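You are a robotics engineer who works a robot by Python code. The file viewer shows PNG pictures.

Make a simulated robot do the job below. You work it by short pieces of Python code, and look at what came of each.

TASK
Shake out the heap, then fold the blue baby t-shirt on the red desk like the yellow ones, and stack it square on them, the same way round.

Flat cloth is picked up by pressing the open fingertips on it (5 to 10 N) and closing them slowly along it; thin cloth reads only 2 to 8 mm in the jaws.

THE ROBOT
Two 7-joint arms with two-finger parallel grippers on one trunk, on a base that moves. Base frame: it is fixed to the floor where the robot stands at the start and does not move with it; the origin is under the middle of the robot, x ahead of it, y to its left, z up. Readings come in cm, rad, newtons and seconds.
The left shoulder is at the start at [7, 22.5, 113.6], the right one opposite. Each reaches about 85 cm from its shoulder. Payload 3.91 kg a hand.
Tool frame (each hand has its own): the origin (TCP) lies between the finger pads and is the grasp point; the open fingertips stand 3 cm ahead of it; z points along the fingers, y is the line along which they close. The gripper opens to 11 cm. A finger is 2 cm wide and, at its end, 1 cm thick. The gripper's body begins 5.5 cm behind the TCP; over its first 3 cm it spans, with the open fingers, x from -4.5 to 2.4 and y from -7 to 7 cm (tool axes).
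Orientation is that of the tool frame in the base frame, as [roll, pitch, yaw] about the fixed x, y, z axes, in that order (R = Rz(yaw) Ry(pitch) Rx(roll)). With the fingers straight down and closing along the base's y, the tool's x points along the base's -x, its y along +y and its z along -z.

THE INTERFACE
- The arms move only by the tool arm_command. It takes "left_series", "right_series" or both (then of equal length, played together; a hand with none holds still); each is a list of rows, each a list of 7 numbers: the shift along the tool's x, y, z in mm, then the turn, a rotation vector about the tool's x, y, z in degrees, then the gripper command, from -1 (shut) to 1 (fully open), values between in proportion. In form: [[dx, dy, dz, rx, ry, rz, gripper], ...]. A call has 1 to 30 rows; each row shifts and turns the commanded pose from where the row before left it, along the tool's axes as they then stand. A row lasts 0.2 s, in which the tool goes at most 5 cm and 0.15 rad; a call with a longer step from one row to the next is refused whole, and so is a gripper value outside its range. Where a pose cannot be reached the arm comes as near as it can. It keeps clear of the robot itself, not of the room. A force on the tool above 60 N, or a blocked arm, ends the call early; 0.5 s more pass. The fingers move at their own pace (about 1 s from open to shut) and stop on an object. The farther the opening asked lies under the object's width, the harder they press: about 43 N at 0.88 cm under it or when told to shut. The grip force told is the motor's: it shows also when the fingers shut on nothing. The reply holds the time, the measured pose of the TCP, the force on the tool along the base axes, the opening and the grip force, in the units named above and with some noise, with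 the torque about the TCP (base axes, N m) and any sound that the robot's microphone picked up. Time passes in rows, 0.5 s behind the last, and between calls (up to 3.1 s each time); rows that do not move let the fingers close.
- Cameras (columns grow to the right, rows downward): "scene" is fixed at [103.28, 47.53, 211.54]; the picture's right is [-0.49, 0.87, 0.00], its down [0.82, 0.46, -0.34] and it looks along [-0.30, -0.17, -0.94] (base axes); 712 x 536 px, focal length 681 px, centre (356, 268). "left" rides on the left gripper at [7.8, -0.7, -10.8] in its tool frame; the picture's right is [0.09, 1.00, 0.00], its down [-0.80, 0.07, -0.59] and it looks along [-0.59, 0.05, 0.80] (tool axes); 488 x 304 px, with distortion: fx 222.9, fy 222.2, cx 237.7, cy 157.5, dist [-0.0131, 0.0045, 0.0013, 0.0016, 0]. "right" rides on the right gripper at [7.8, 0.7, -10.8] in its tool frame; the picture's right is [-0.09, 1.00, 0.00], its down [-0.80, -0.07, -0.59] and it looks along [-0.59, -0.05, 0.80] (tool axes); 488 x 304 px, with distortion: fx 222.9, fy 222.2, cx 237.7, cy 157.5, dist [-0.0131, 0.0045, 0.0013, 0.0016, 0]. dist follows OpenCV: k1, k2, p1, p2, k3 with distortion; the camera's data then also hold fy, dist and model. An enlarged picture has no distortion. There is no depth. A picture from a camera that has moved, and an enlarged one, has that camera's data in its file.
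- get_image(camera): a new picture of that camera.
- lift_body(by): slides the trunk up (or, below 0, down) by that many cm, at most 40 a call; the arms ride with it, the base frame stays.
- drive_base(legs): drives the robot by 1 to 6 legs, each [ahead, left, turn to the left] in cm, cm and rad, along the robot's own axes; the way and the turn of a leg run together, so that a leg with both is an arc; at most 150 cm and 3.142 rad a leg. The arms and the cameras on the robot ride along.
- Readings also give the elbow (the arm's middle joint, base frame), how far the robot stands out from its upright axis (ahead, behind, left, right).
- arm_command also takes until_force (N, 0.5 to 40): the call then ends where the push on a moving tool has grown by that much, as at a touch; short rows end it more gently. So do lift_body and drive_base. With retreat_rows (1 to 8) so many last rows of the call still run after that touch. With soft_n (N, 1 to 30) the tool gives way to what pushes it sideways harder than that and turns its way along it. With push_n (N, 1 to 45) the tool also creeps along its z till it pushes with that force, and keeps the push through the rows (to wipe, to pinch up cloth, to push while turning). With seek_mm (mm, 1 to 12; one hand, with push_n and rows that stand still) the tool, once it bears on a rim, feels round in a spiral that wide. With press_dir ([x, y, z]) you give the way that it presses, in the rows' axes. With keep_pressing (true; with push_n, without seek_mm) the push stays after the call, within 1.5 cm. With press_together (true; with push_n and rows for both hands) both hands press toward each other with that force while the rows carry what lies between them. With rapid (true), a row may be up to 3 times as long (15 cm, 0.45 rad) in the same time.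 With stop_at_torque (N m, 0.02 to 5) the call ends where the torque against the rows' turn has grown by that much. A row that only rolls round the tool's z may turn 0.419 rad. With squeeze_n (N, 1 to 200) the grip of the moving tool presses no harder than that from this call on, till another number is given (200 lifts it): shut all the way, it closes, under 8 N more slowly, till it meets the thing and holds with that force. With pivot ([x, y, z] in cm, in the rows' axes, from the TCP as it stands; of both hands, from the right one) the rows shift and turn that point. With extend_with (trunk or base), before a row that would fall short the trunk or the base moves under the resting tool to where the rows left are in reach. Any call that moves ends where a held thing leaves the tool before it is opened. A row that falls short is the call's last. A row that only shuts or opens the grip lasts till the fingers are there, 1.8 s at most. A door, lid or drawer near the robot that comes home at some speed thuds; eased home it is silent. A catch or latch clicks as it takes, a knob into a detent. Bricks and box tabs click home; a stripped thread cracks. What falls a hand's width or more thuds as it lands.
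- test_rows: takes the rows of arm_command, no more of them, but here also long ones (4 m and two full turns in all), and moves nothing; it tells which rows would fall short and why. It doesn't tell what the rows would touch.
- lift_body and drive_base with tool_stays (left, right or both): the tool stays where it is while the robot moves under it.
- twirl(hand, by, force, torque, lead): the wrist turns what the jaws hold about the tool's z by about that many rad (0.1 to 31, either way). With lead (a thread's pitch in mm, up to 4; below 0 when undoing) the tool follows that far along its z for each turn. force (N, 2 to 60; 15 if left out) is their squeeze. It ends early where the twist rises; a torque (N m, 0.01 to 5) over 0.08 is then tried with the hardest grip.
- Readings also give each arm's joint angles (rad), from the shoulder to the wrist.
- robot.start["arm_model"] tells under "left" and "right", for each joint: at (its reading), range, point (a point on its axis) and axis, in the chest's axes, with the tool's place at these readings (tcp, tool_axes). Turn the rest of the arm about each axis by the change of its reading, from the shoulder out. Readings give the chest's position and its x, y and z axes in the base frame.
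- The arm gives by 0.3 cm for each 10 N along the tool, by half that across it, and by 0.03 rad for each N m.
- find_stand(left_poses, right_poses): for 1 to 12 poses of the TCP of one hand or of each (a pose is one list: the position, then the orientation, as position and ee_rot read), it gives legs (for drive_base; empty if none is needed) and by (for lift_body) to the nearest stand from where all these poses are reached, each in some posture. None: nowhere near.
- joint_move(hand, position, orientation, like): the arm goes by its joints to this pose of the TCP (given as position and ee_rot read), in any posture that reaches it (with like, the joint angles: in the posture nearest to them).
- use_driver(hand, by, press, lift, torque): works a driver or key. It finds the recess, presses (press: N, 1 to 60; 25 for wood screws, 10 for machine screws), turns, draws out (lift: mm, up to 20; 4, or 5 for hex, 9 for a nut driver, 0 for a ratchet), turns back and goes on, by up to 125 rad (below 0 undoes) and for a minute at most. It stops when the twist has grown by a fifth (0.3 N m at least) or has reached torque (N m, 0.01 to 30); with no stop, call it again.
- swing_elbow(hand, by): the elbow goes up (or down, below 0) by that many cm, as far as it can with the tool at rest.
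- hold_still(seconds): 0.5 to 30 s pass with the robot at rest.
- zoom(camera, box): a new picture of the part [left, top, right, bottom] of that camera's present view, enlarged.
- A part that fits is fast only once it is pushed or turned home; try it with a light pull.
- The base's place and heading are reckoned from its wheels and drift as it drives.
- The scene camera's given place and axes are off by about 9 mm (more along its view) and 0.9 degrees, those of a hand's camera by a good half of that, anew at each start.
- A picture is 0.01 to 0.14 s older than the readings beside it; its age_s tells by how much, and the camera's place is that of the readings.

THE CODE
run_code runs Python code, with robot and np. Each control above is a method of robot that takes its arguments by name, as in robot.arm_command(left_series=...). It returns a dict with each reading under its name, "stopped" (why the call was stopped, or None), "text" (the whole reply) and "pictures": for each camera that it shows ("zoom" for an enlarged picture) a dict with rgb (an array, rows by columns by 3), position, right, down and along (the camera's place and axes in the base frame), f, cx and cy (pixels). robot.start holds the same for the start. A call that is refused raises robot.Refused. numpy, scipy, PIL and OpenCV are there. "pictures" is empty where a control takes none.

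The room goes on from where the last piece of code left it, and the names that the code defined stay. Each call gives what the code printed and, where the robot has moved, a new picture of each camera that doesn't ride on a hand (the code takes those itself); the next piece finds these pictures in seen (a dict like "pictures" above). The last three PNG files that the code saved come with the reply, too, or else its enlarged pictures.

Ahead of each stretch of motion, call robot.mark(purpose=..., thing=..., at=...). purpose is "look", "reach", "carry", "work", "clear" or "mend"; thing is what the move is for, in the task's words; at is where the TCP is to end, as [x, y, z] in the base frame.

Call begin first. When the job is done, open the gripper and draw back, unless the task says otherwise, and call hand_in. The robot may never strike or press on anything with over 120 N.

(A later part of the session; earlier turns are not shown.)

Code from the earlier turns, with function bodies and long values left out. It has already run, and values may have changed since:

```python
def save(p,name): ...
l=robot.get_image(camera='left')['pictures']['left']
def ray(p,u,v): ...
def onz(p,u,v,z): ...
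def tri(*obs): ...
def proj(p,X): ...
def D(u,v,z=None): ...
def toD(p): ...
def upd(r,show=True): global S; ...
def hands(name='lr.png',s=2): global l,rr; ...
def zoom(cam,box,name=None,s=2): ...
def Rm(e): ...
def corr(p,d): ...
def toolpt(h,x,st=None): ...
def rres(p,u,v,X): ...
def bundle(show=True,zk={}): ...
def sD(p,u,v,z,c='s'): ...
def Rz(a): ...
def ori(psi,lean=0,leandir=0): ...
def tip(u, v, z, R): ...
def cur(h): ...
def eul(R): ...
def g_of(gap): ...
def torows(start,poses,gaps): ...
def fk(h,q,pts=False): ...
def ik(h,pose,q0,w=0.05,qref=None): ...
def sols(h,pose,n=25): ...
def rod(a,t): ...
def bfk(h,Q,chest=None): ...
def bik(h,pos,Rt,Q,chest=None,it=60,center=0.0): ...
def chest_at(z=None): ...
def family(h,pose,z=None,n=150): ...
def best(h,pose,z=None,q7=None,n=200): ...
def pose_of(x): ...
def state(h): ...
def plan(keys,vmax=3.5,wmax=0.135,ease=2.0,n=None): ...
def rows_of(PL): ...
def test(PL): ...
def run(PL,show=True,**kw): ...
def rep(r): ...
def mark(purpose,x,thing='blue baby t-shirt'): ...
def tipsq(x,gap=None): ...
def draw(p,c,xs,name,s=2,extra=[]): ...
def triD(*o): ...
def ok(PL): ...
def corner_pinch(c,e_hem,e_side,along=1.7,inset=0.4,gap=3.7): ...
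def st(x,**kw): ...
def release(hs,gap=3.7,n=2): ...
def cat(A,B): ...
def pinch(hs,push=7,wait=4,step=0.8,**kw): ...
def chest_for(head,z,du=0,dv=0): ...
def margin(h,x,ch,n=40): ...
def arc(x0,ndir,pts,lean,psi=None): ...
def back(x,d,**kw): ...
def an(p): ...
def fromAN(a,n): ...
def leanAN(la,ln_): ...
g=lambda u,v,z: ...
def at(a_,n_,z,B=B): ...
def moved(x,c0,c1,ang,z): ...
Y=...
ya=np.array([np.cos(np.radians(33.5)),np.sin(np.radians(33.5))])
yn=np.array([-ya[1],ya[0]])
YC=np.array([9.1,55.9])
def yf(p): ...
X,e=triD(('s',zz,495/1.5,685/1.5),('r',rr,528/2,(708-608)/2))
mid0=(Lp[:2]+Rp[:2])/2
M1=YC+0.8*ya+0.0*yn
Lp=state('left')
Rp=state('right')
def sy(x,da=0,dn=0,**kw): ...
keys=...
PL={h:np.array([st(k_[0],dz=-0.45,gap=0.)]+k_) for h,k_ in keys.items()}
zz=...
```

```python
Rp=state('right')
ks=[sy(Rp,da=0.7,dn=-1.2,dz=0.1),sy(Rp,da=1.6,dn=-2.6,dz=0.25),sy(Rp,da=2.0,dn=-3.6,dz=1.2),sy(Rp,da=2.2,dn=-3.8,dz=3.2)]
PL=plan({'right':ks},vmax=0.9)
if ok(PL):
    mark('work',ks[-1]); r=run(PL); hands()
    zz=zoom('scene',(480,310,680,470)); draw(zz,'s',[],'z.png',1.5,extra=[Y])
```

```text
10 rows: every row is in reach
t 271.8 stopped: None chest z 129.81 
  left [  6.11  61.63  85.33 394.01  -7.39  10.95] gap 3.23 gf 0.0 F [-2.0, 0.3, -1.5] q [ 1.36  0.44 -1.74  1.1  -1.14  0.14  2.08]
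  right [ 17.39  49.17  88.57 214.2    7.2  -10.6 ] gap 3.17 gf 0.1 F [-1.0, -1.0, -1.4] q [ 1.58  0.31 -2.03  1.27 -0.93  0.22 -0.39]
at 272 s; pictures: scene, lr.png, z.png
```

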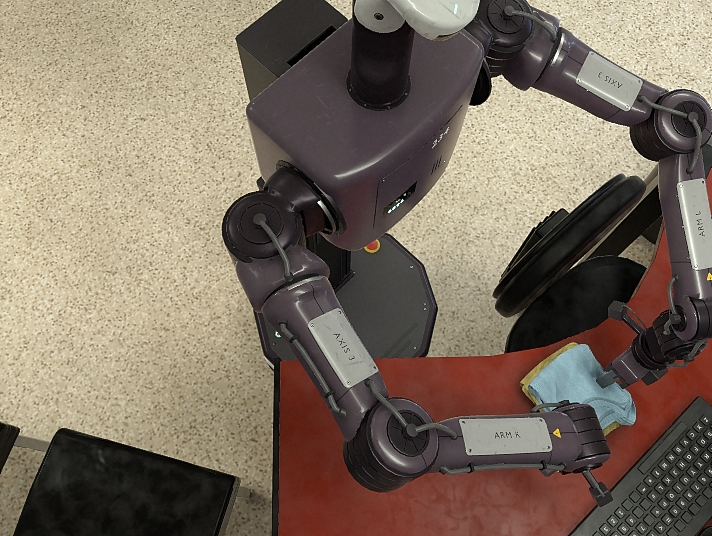

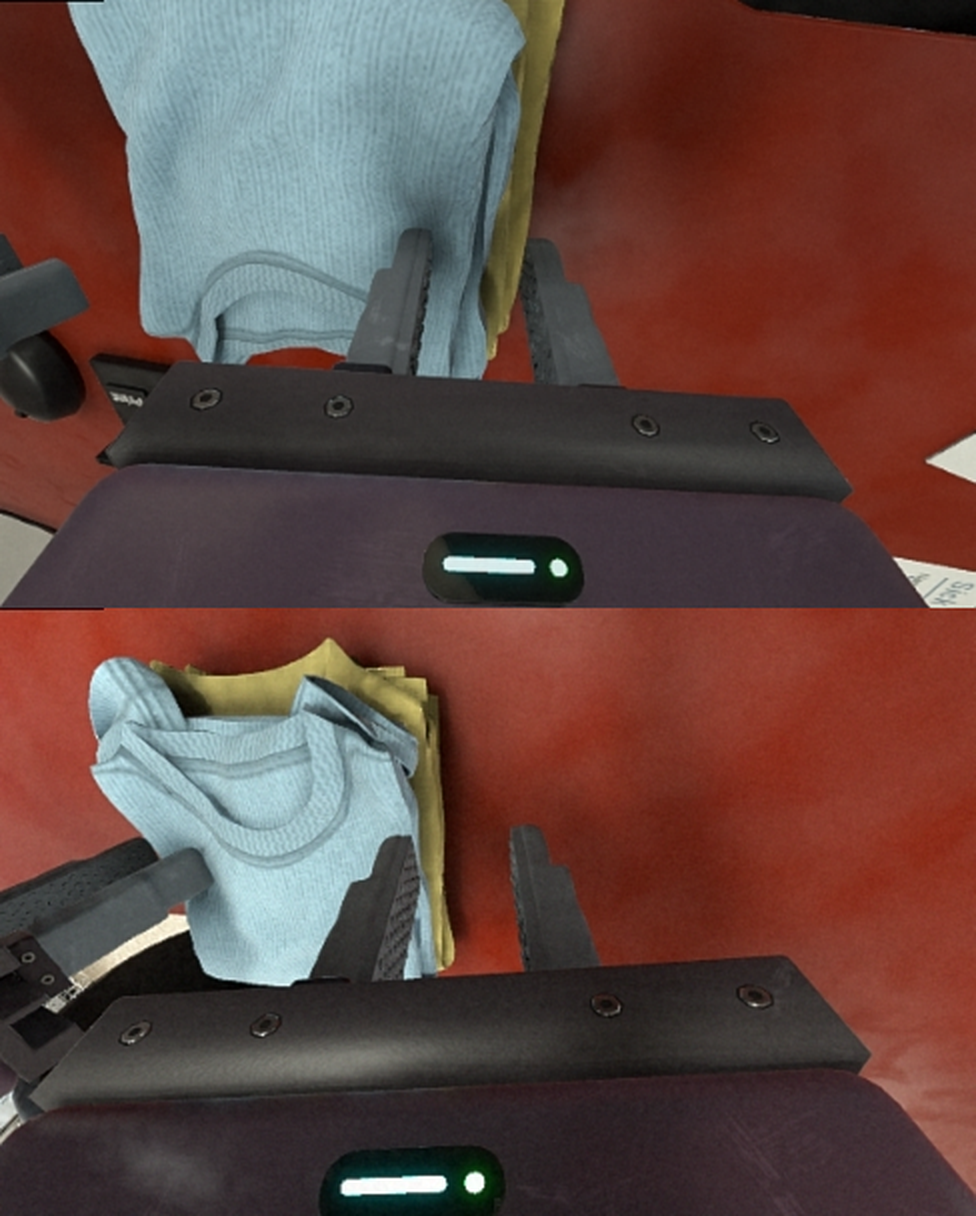

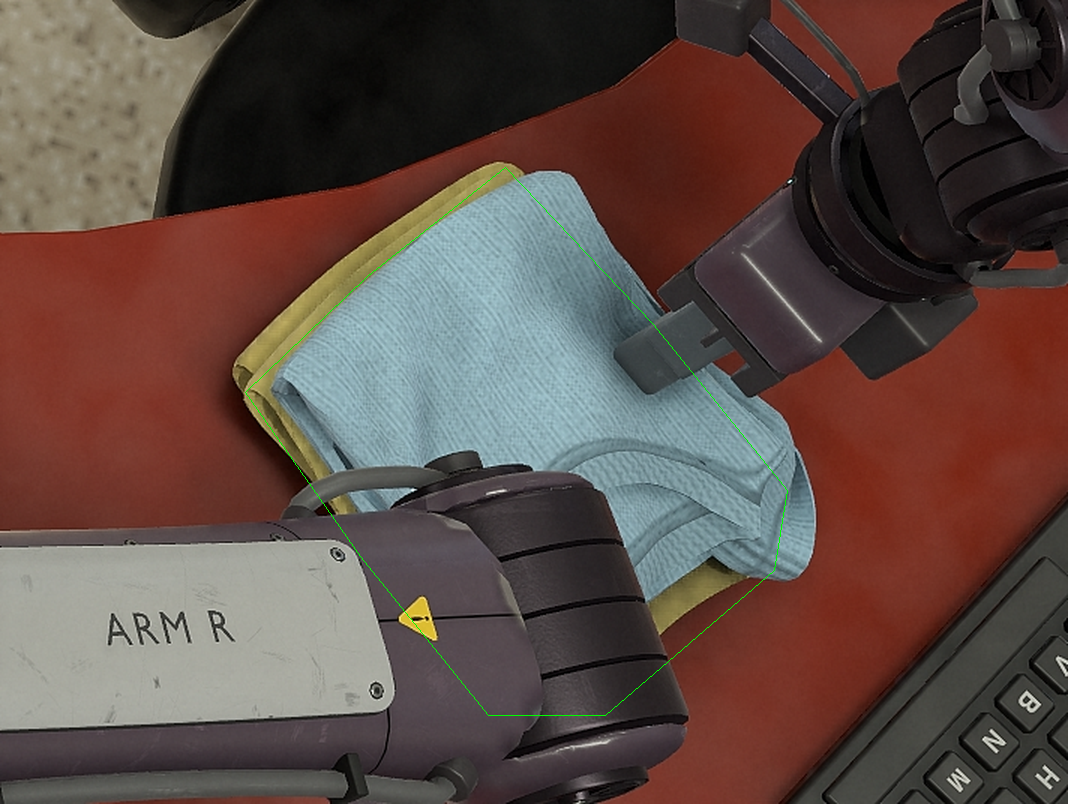

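```python
Lp=state('left'); Rp=state('right')
kL=[sy(Lp,dz=2.5,dn=0.2),sy(Lp,dz=6,dn=1.5,gap=5),sy(Lp,dz=13,dn=7,da=-2,gap=11)]
kR=[sy(Rp,dz=1.5,dn=-1.5,gap=4),sy(Rp,dz=4.5,dn=-6,da=-1.5,gap=6.5),sy(Rp,dz=10,dn=-14,da=-7,gap=11)]
PL=plan({'left':kL,'right':kR},vmax=2.5)
if ok(PL):
    mark('clear',kL[-1]); r=run(PL); hands()
    zz=zoom('scene',(495,325,665,470),'z.png',1.5)
```

```text
10 rows: every row is in reach
t 274.3 stopped: None chest z 129.69 
  left [  0.55  66.26  98.37 394.01  -7.33  10.86] gap 11.0 gf 0.1 F [-1.3, -0.2, -2.7] q [ 1.69  0.69 -1.83  1.38 -1.28  0.32  2.13]
  right [ 19.32  33.52  98.49 213.94   7.46 -10.56] gap 10.98 gf 0.0 F [-1.0, -0.4, -0.3] q [ 1.85  0.89 -2.    1.89 -1.1   0.19 -0.4 ]
at 274 s; pictures: scene, lr.png, z.png
```

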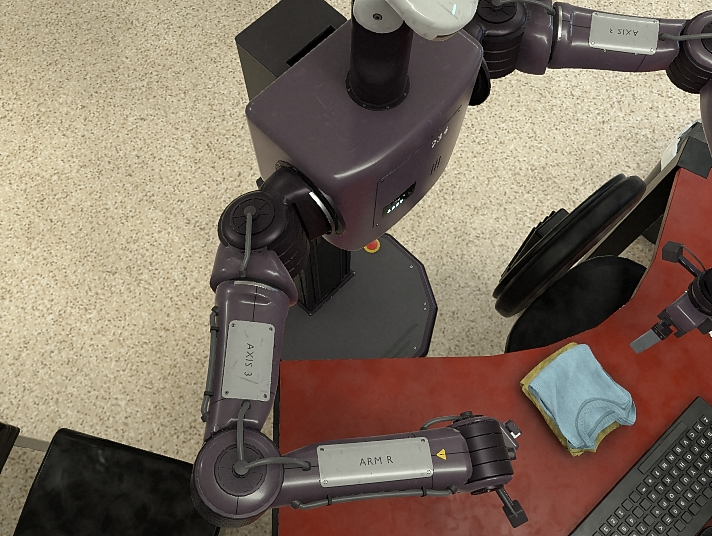

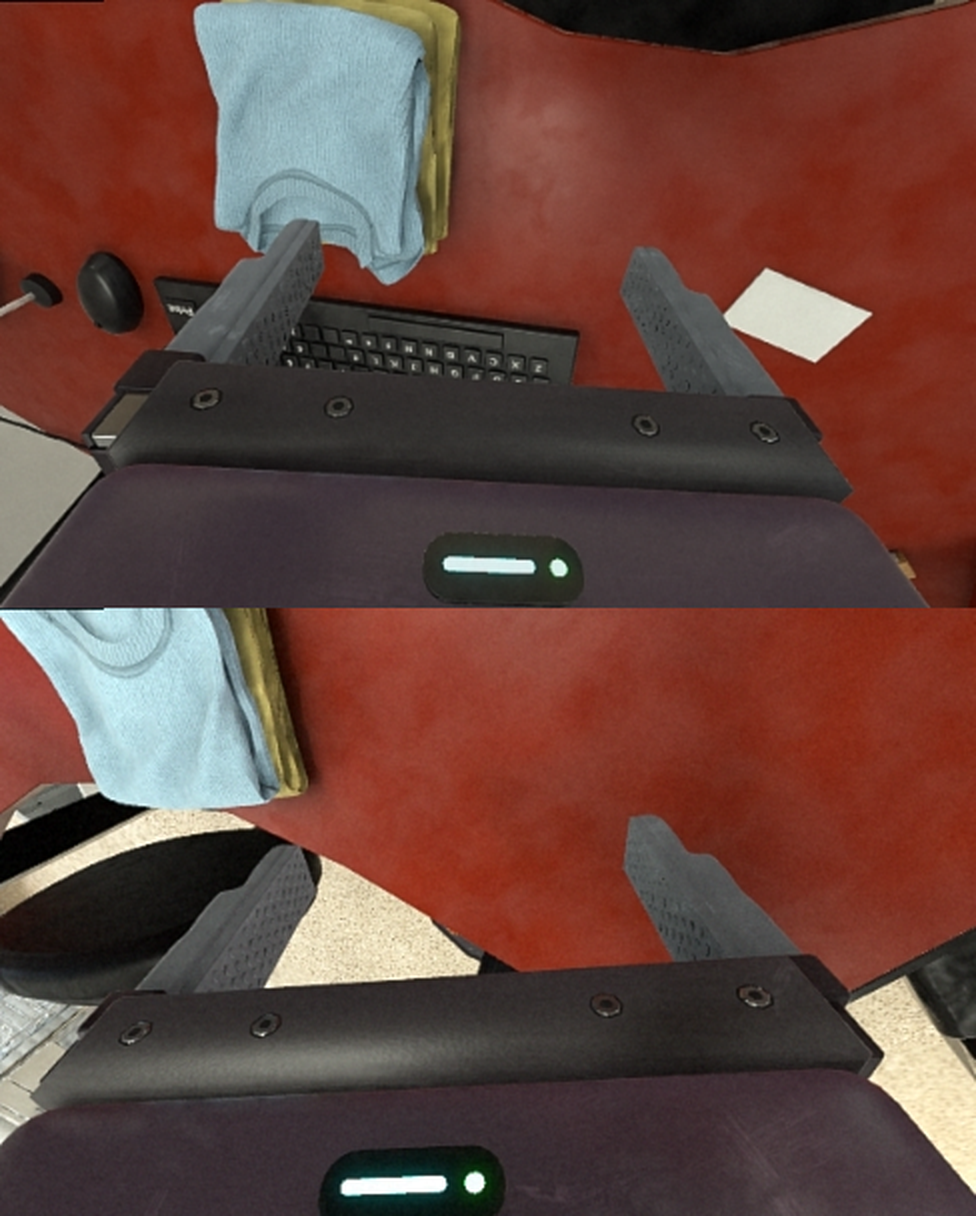

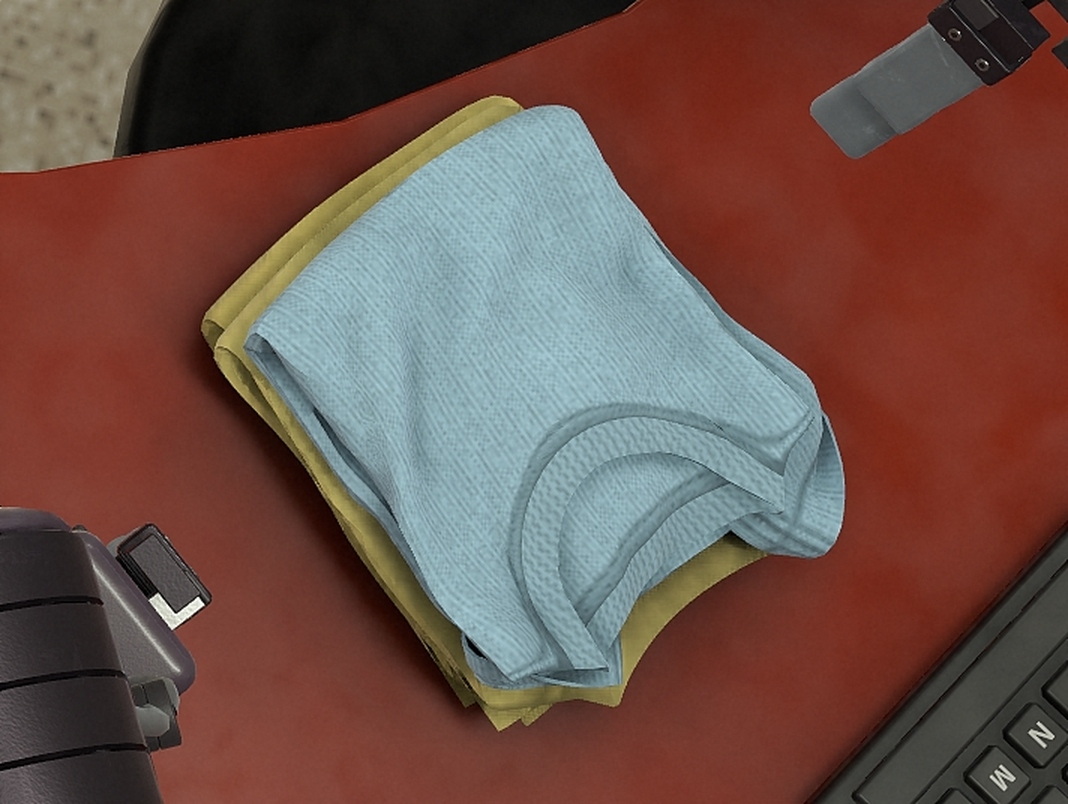

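```python
zl=zoom('left',(60,0,290,150),'a.png',2.2); zr=zoom('right',(0,0,180,115),'b.png',2.2)
print(zl['rgb'].shape,zr['rgb'].shape)
```

```text
(308, 488, 3) (308, 488, 3)
at 274 s; pictures: a.png, b.png
```

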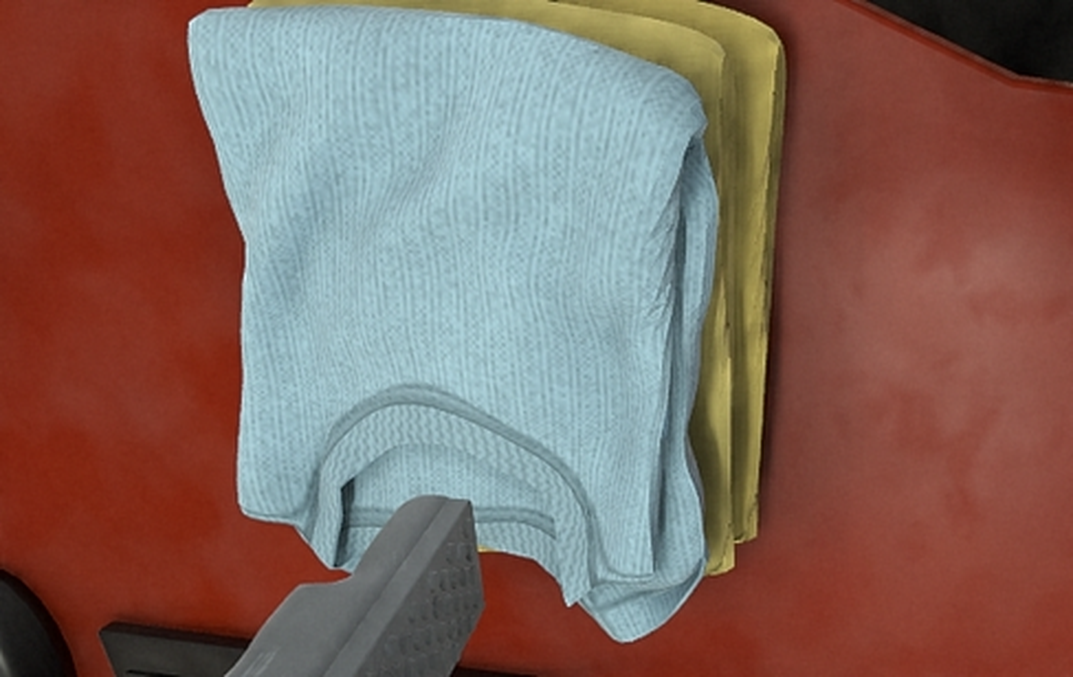

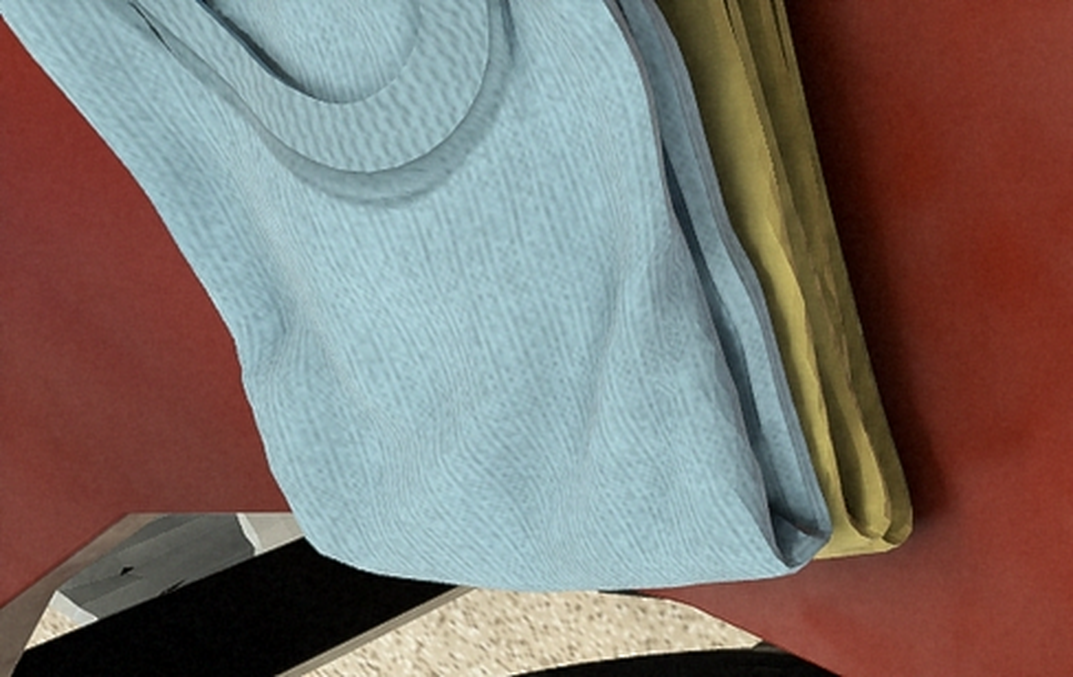

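```python
def T(name,s,o,c='l'):
    X,e=triD(('s',zz,s[0]/1.5,s[1]/1.5),(c,zl if c=='l' else zr,o[0]/2.2,o[1]/2.2)); print(name,yf(X),e); return yf(X)
bRc=T('blue R crease',(250,335),(190,18)); T('blue R crease (r)',(250,335),(790,572),'r')
bLc=T('blue L crease',(572,110),(698,98))
bRs=T('blue R shoulder',(516,681),(242,512)); bLs=T('blue L shoulder',(812,410),(653,577))
bRt=T('blue R collar tip',(607,668),(334,568)); bLt=T('blue L collar tip',(781,512),(570,606))
T('blue L flap',(822,555),(622,641))
yLc=T('yellow top L crease',(510,107),(720,50)); T('yellow low L crease',(505,97),(780,42))
yRc=T('yellow top R crease',(216,350),(880,540),'r'); T('yellow low R crease',(203,325),(905,540),'r')
def ang(a,b): return np.degrees(np.arctan2(b[1]-a[1],b[0]-a[0]))
print('blue axis vs stack axis',ang((bRc+bLc)/2,(bRs+bLs)/2),ang((bRc+bLc)/2,(bRt+bLt)/2),'R side',ang(bRc,bRs),'L side',ang(bLc,bLs))
print('centre of 4 corners blue',(bRc+bLc+bRs+bLs)/4)
```

```text
blue R crease [-6.78 -6.59 85.92] [0.02, 0.02]
blue R crease (r) [-6.75 -6.65 86.22] [0.06, 0.06]
blue L crease [-6.41  7.08 86.36] [0.25, 0.25]
blue R shoulder [ 6.47 -7.49 87.54] [0.09, 0.09]
blue L shoulder [ 5.86  6.3  87.26] [0.04, 0.04]
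blue R collar tip [ 7.97 -4.75 87.29] [0.04, 0.04]
blue L collar tip [ 7.73  3.35 86.9 ] [0.01, 0.01]
blue L flap [ 9.88  4.27 85.03] [0.08, 0.08]
yellow top L crease [-7.45  6.66 83.48] [0.02, 0.02]
yellow low L crease [-7.73  7.64 81.33] [0.04, 0.04]
yellow top R crease [-7.05 -7.02 83.15] [0.03, 0.03]
yellow low R crease [-7.92 -6.11 80.85] [0.0, 0.0]
blue axis vs stack axis -3.7663879709667833 -3.742988295687135 R side -3.8858200754208827 L side -3.637380083494929
centre of 4 corners blue [-0.22 -0.18 86.77]
at 274 s; pictures: none, as the robot has not moved
```

Request:
hand_in()

```text
Handed in.
```

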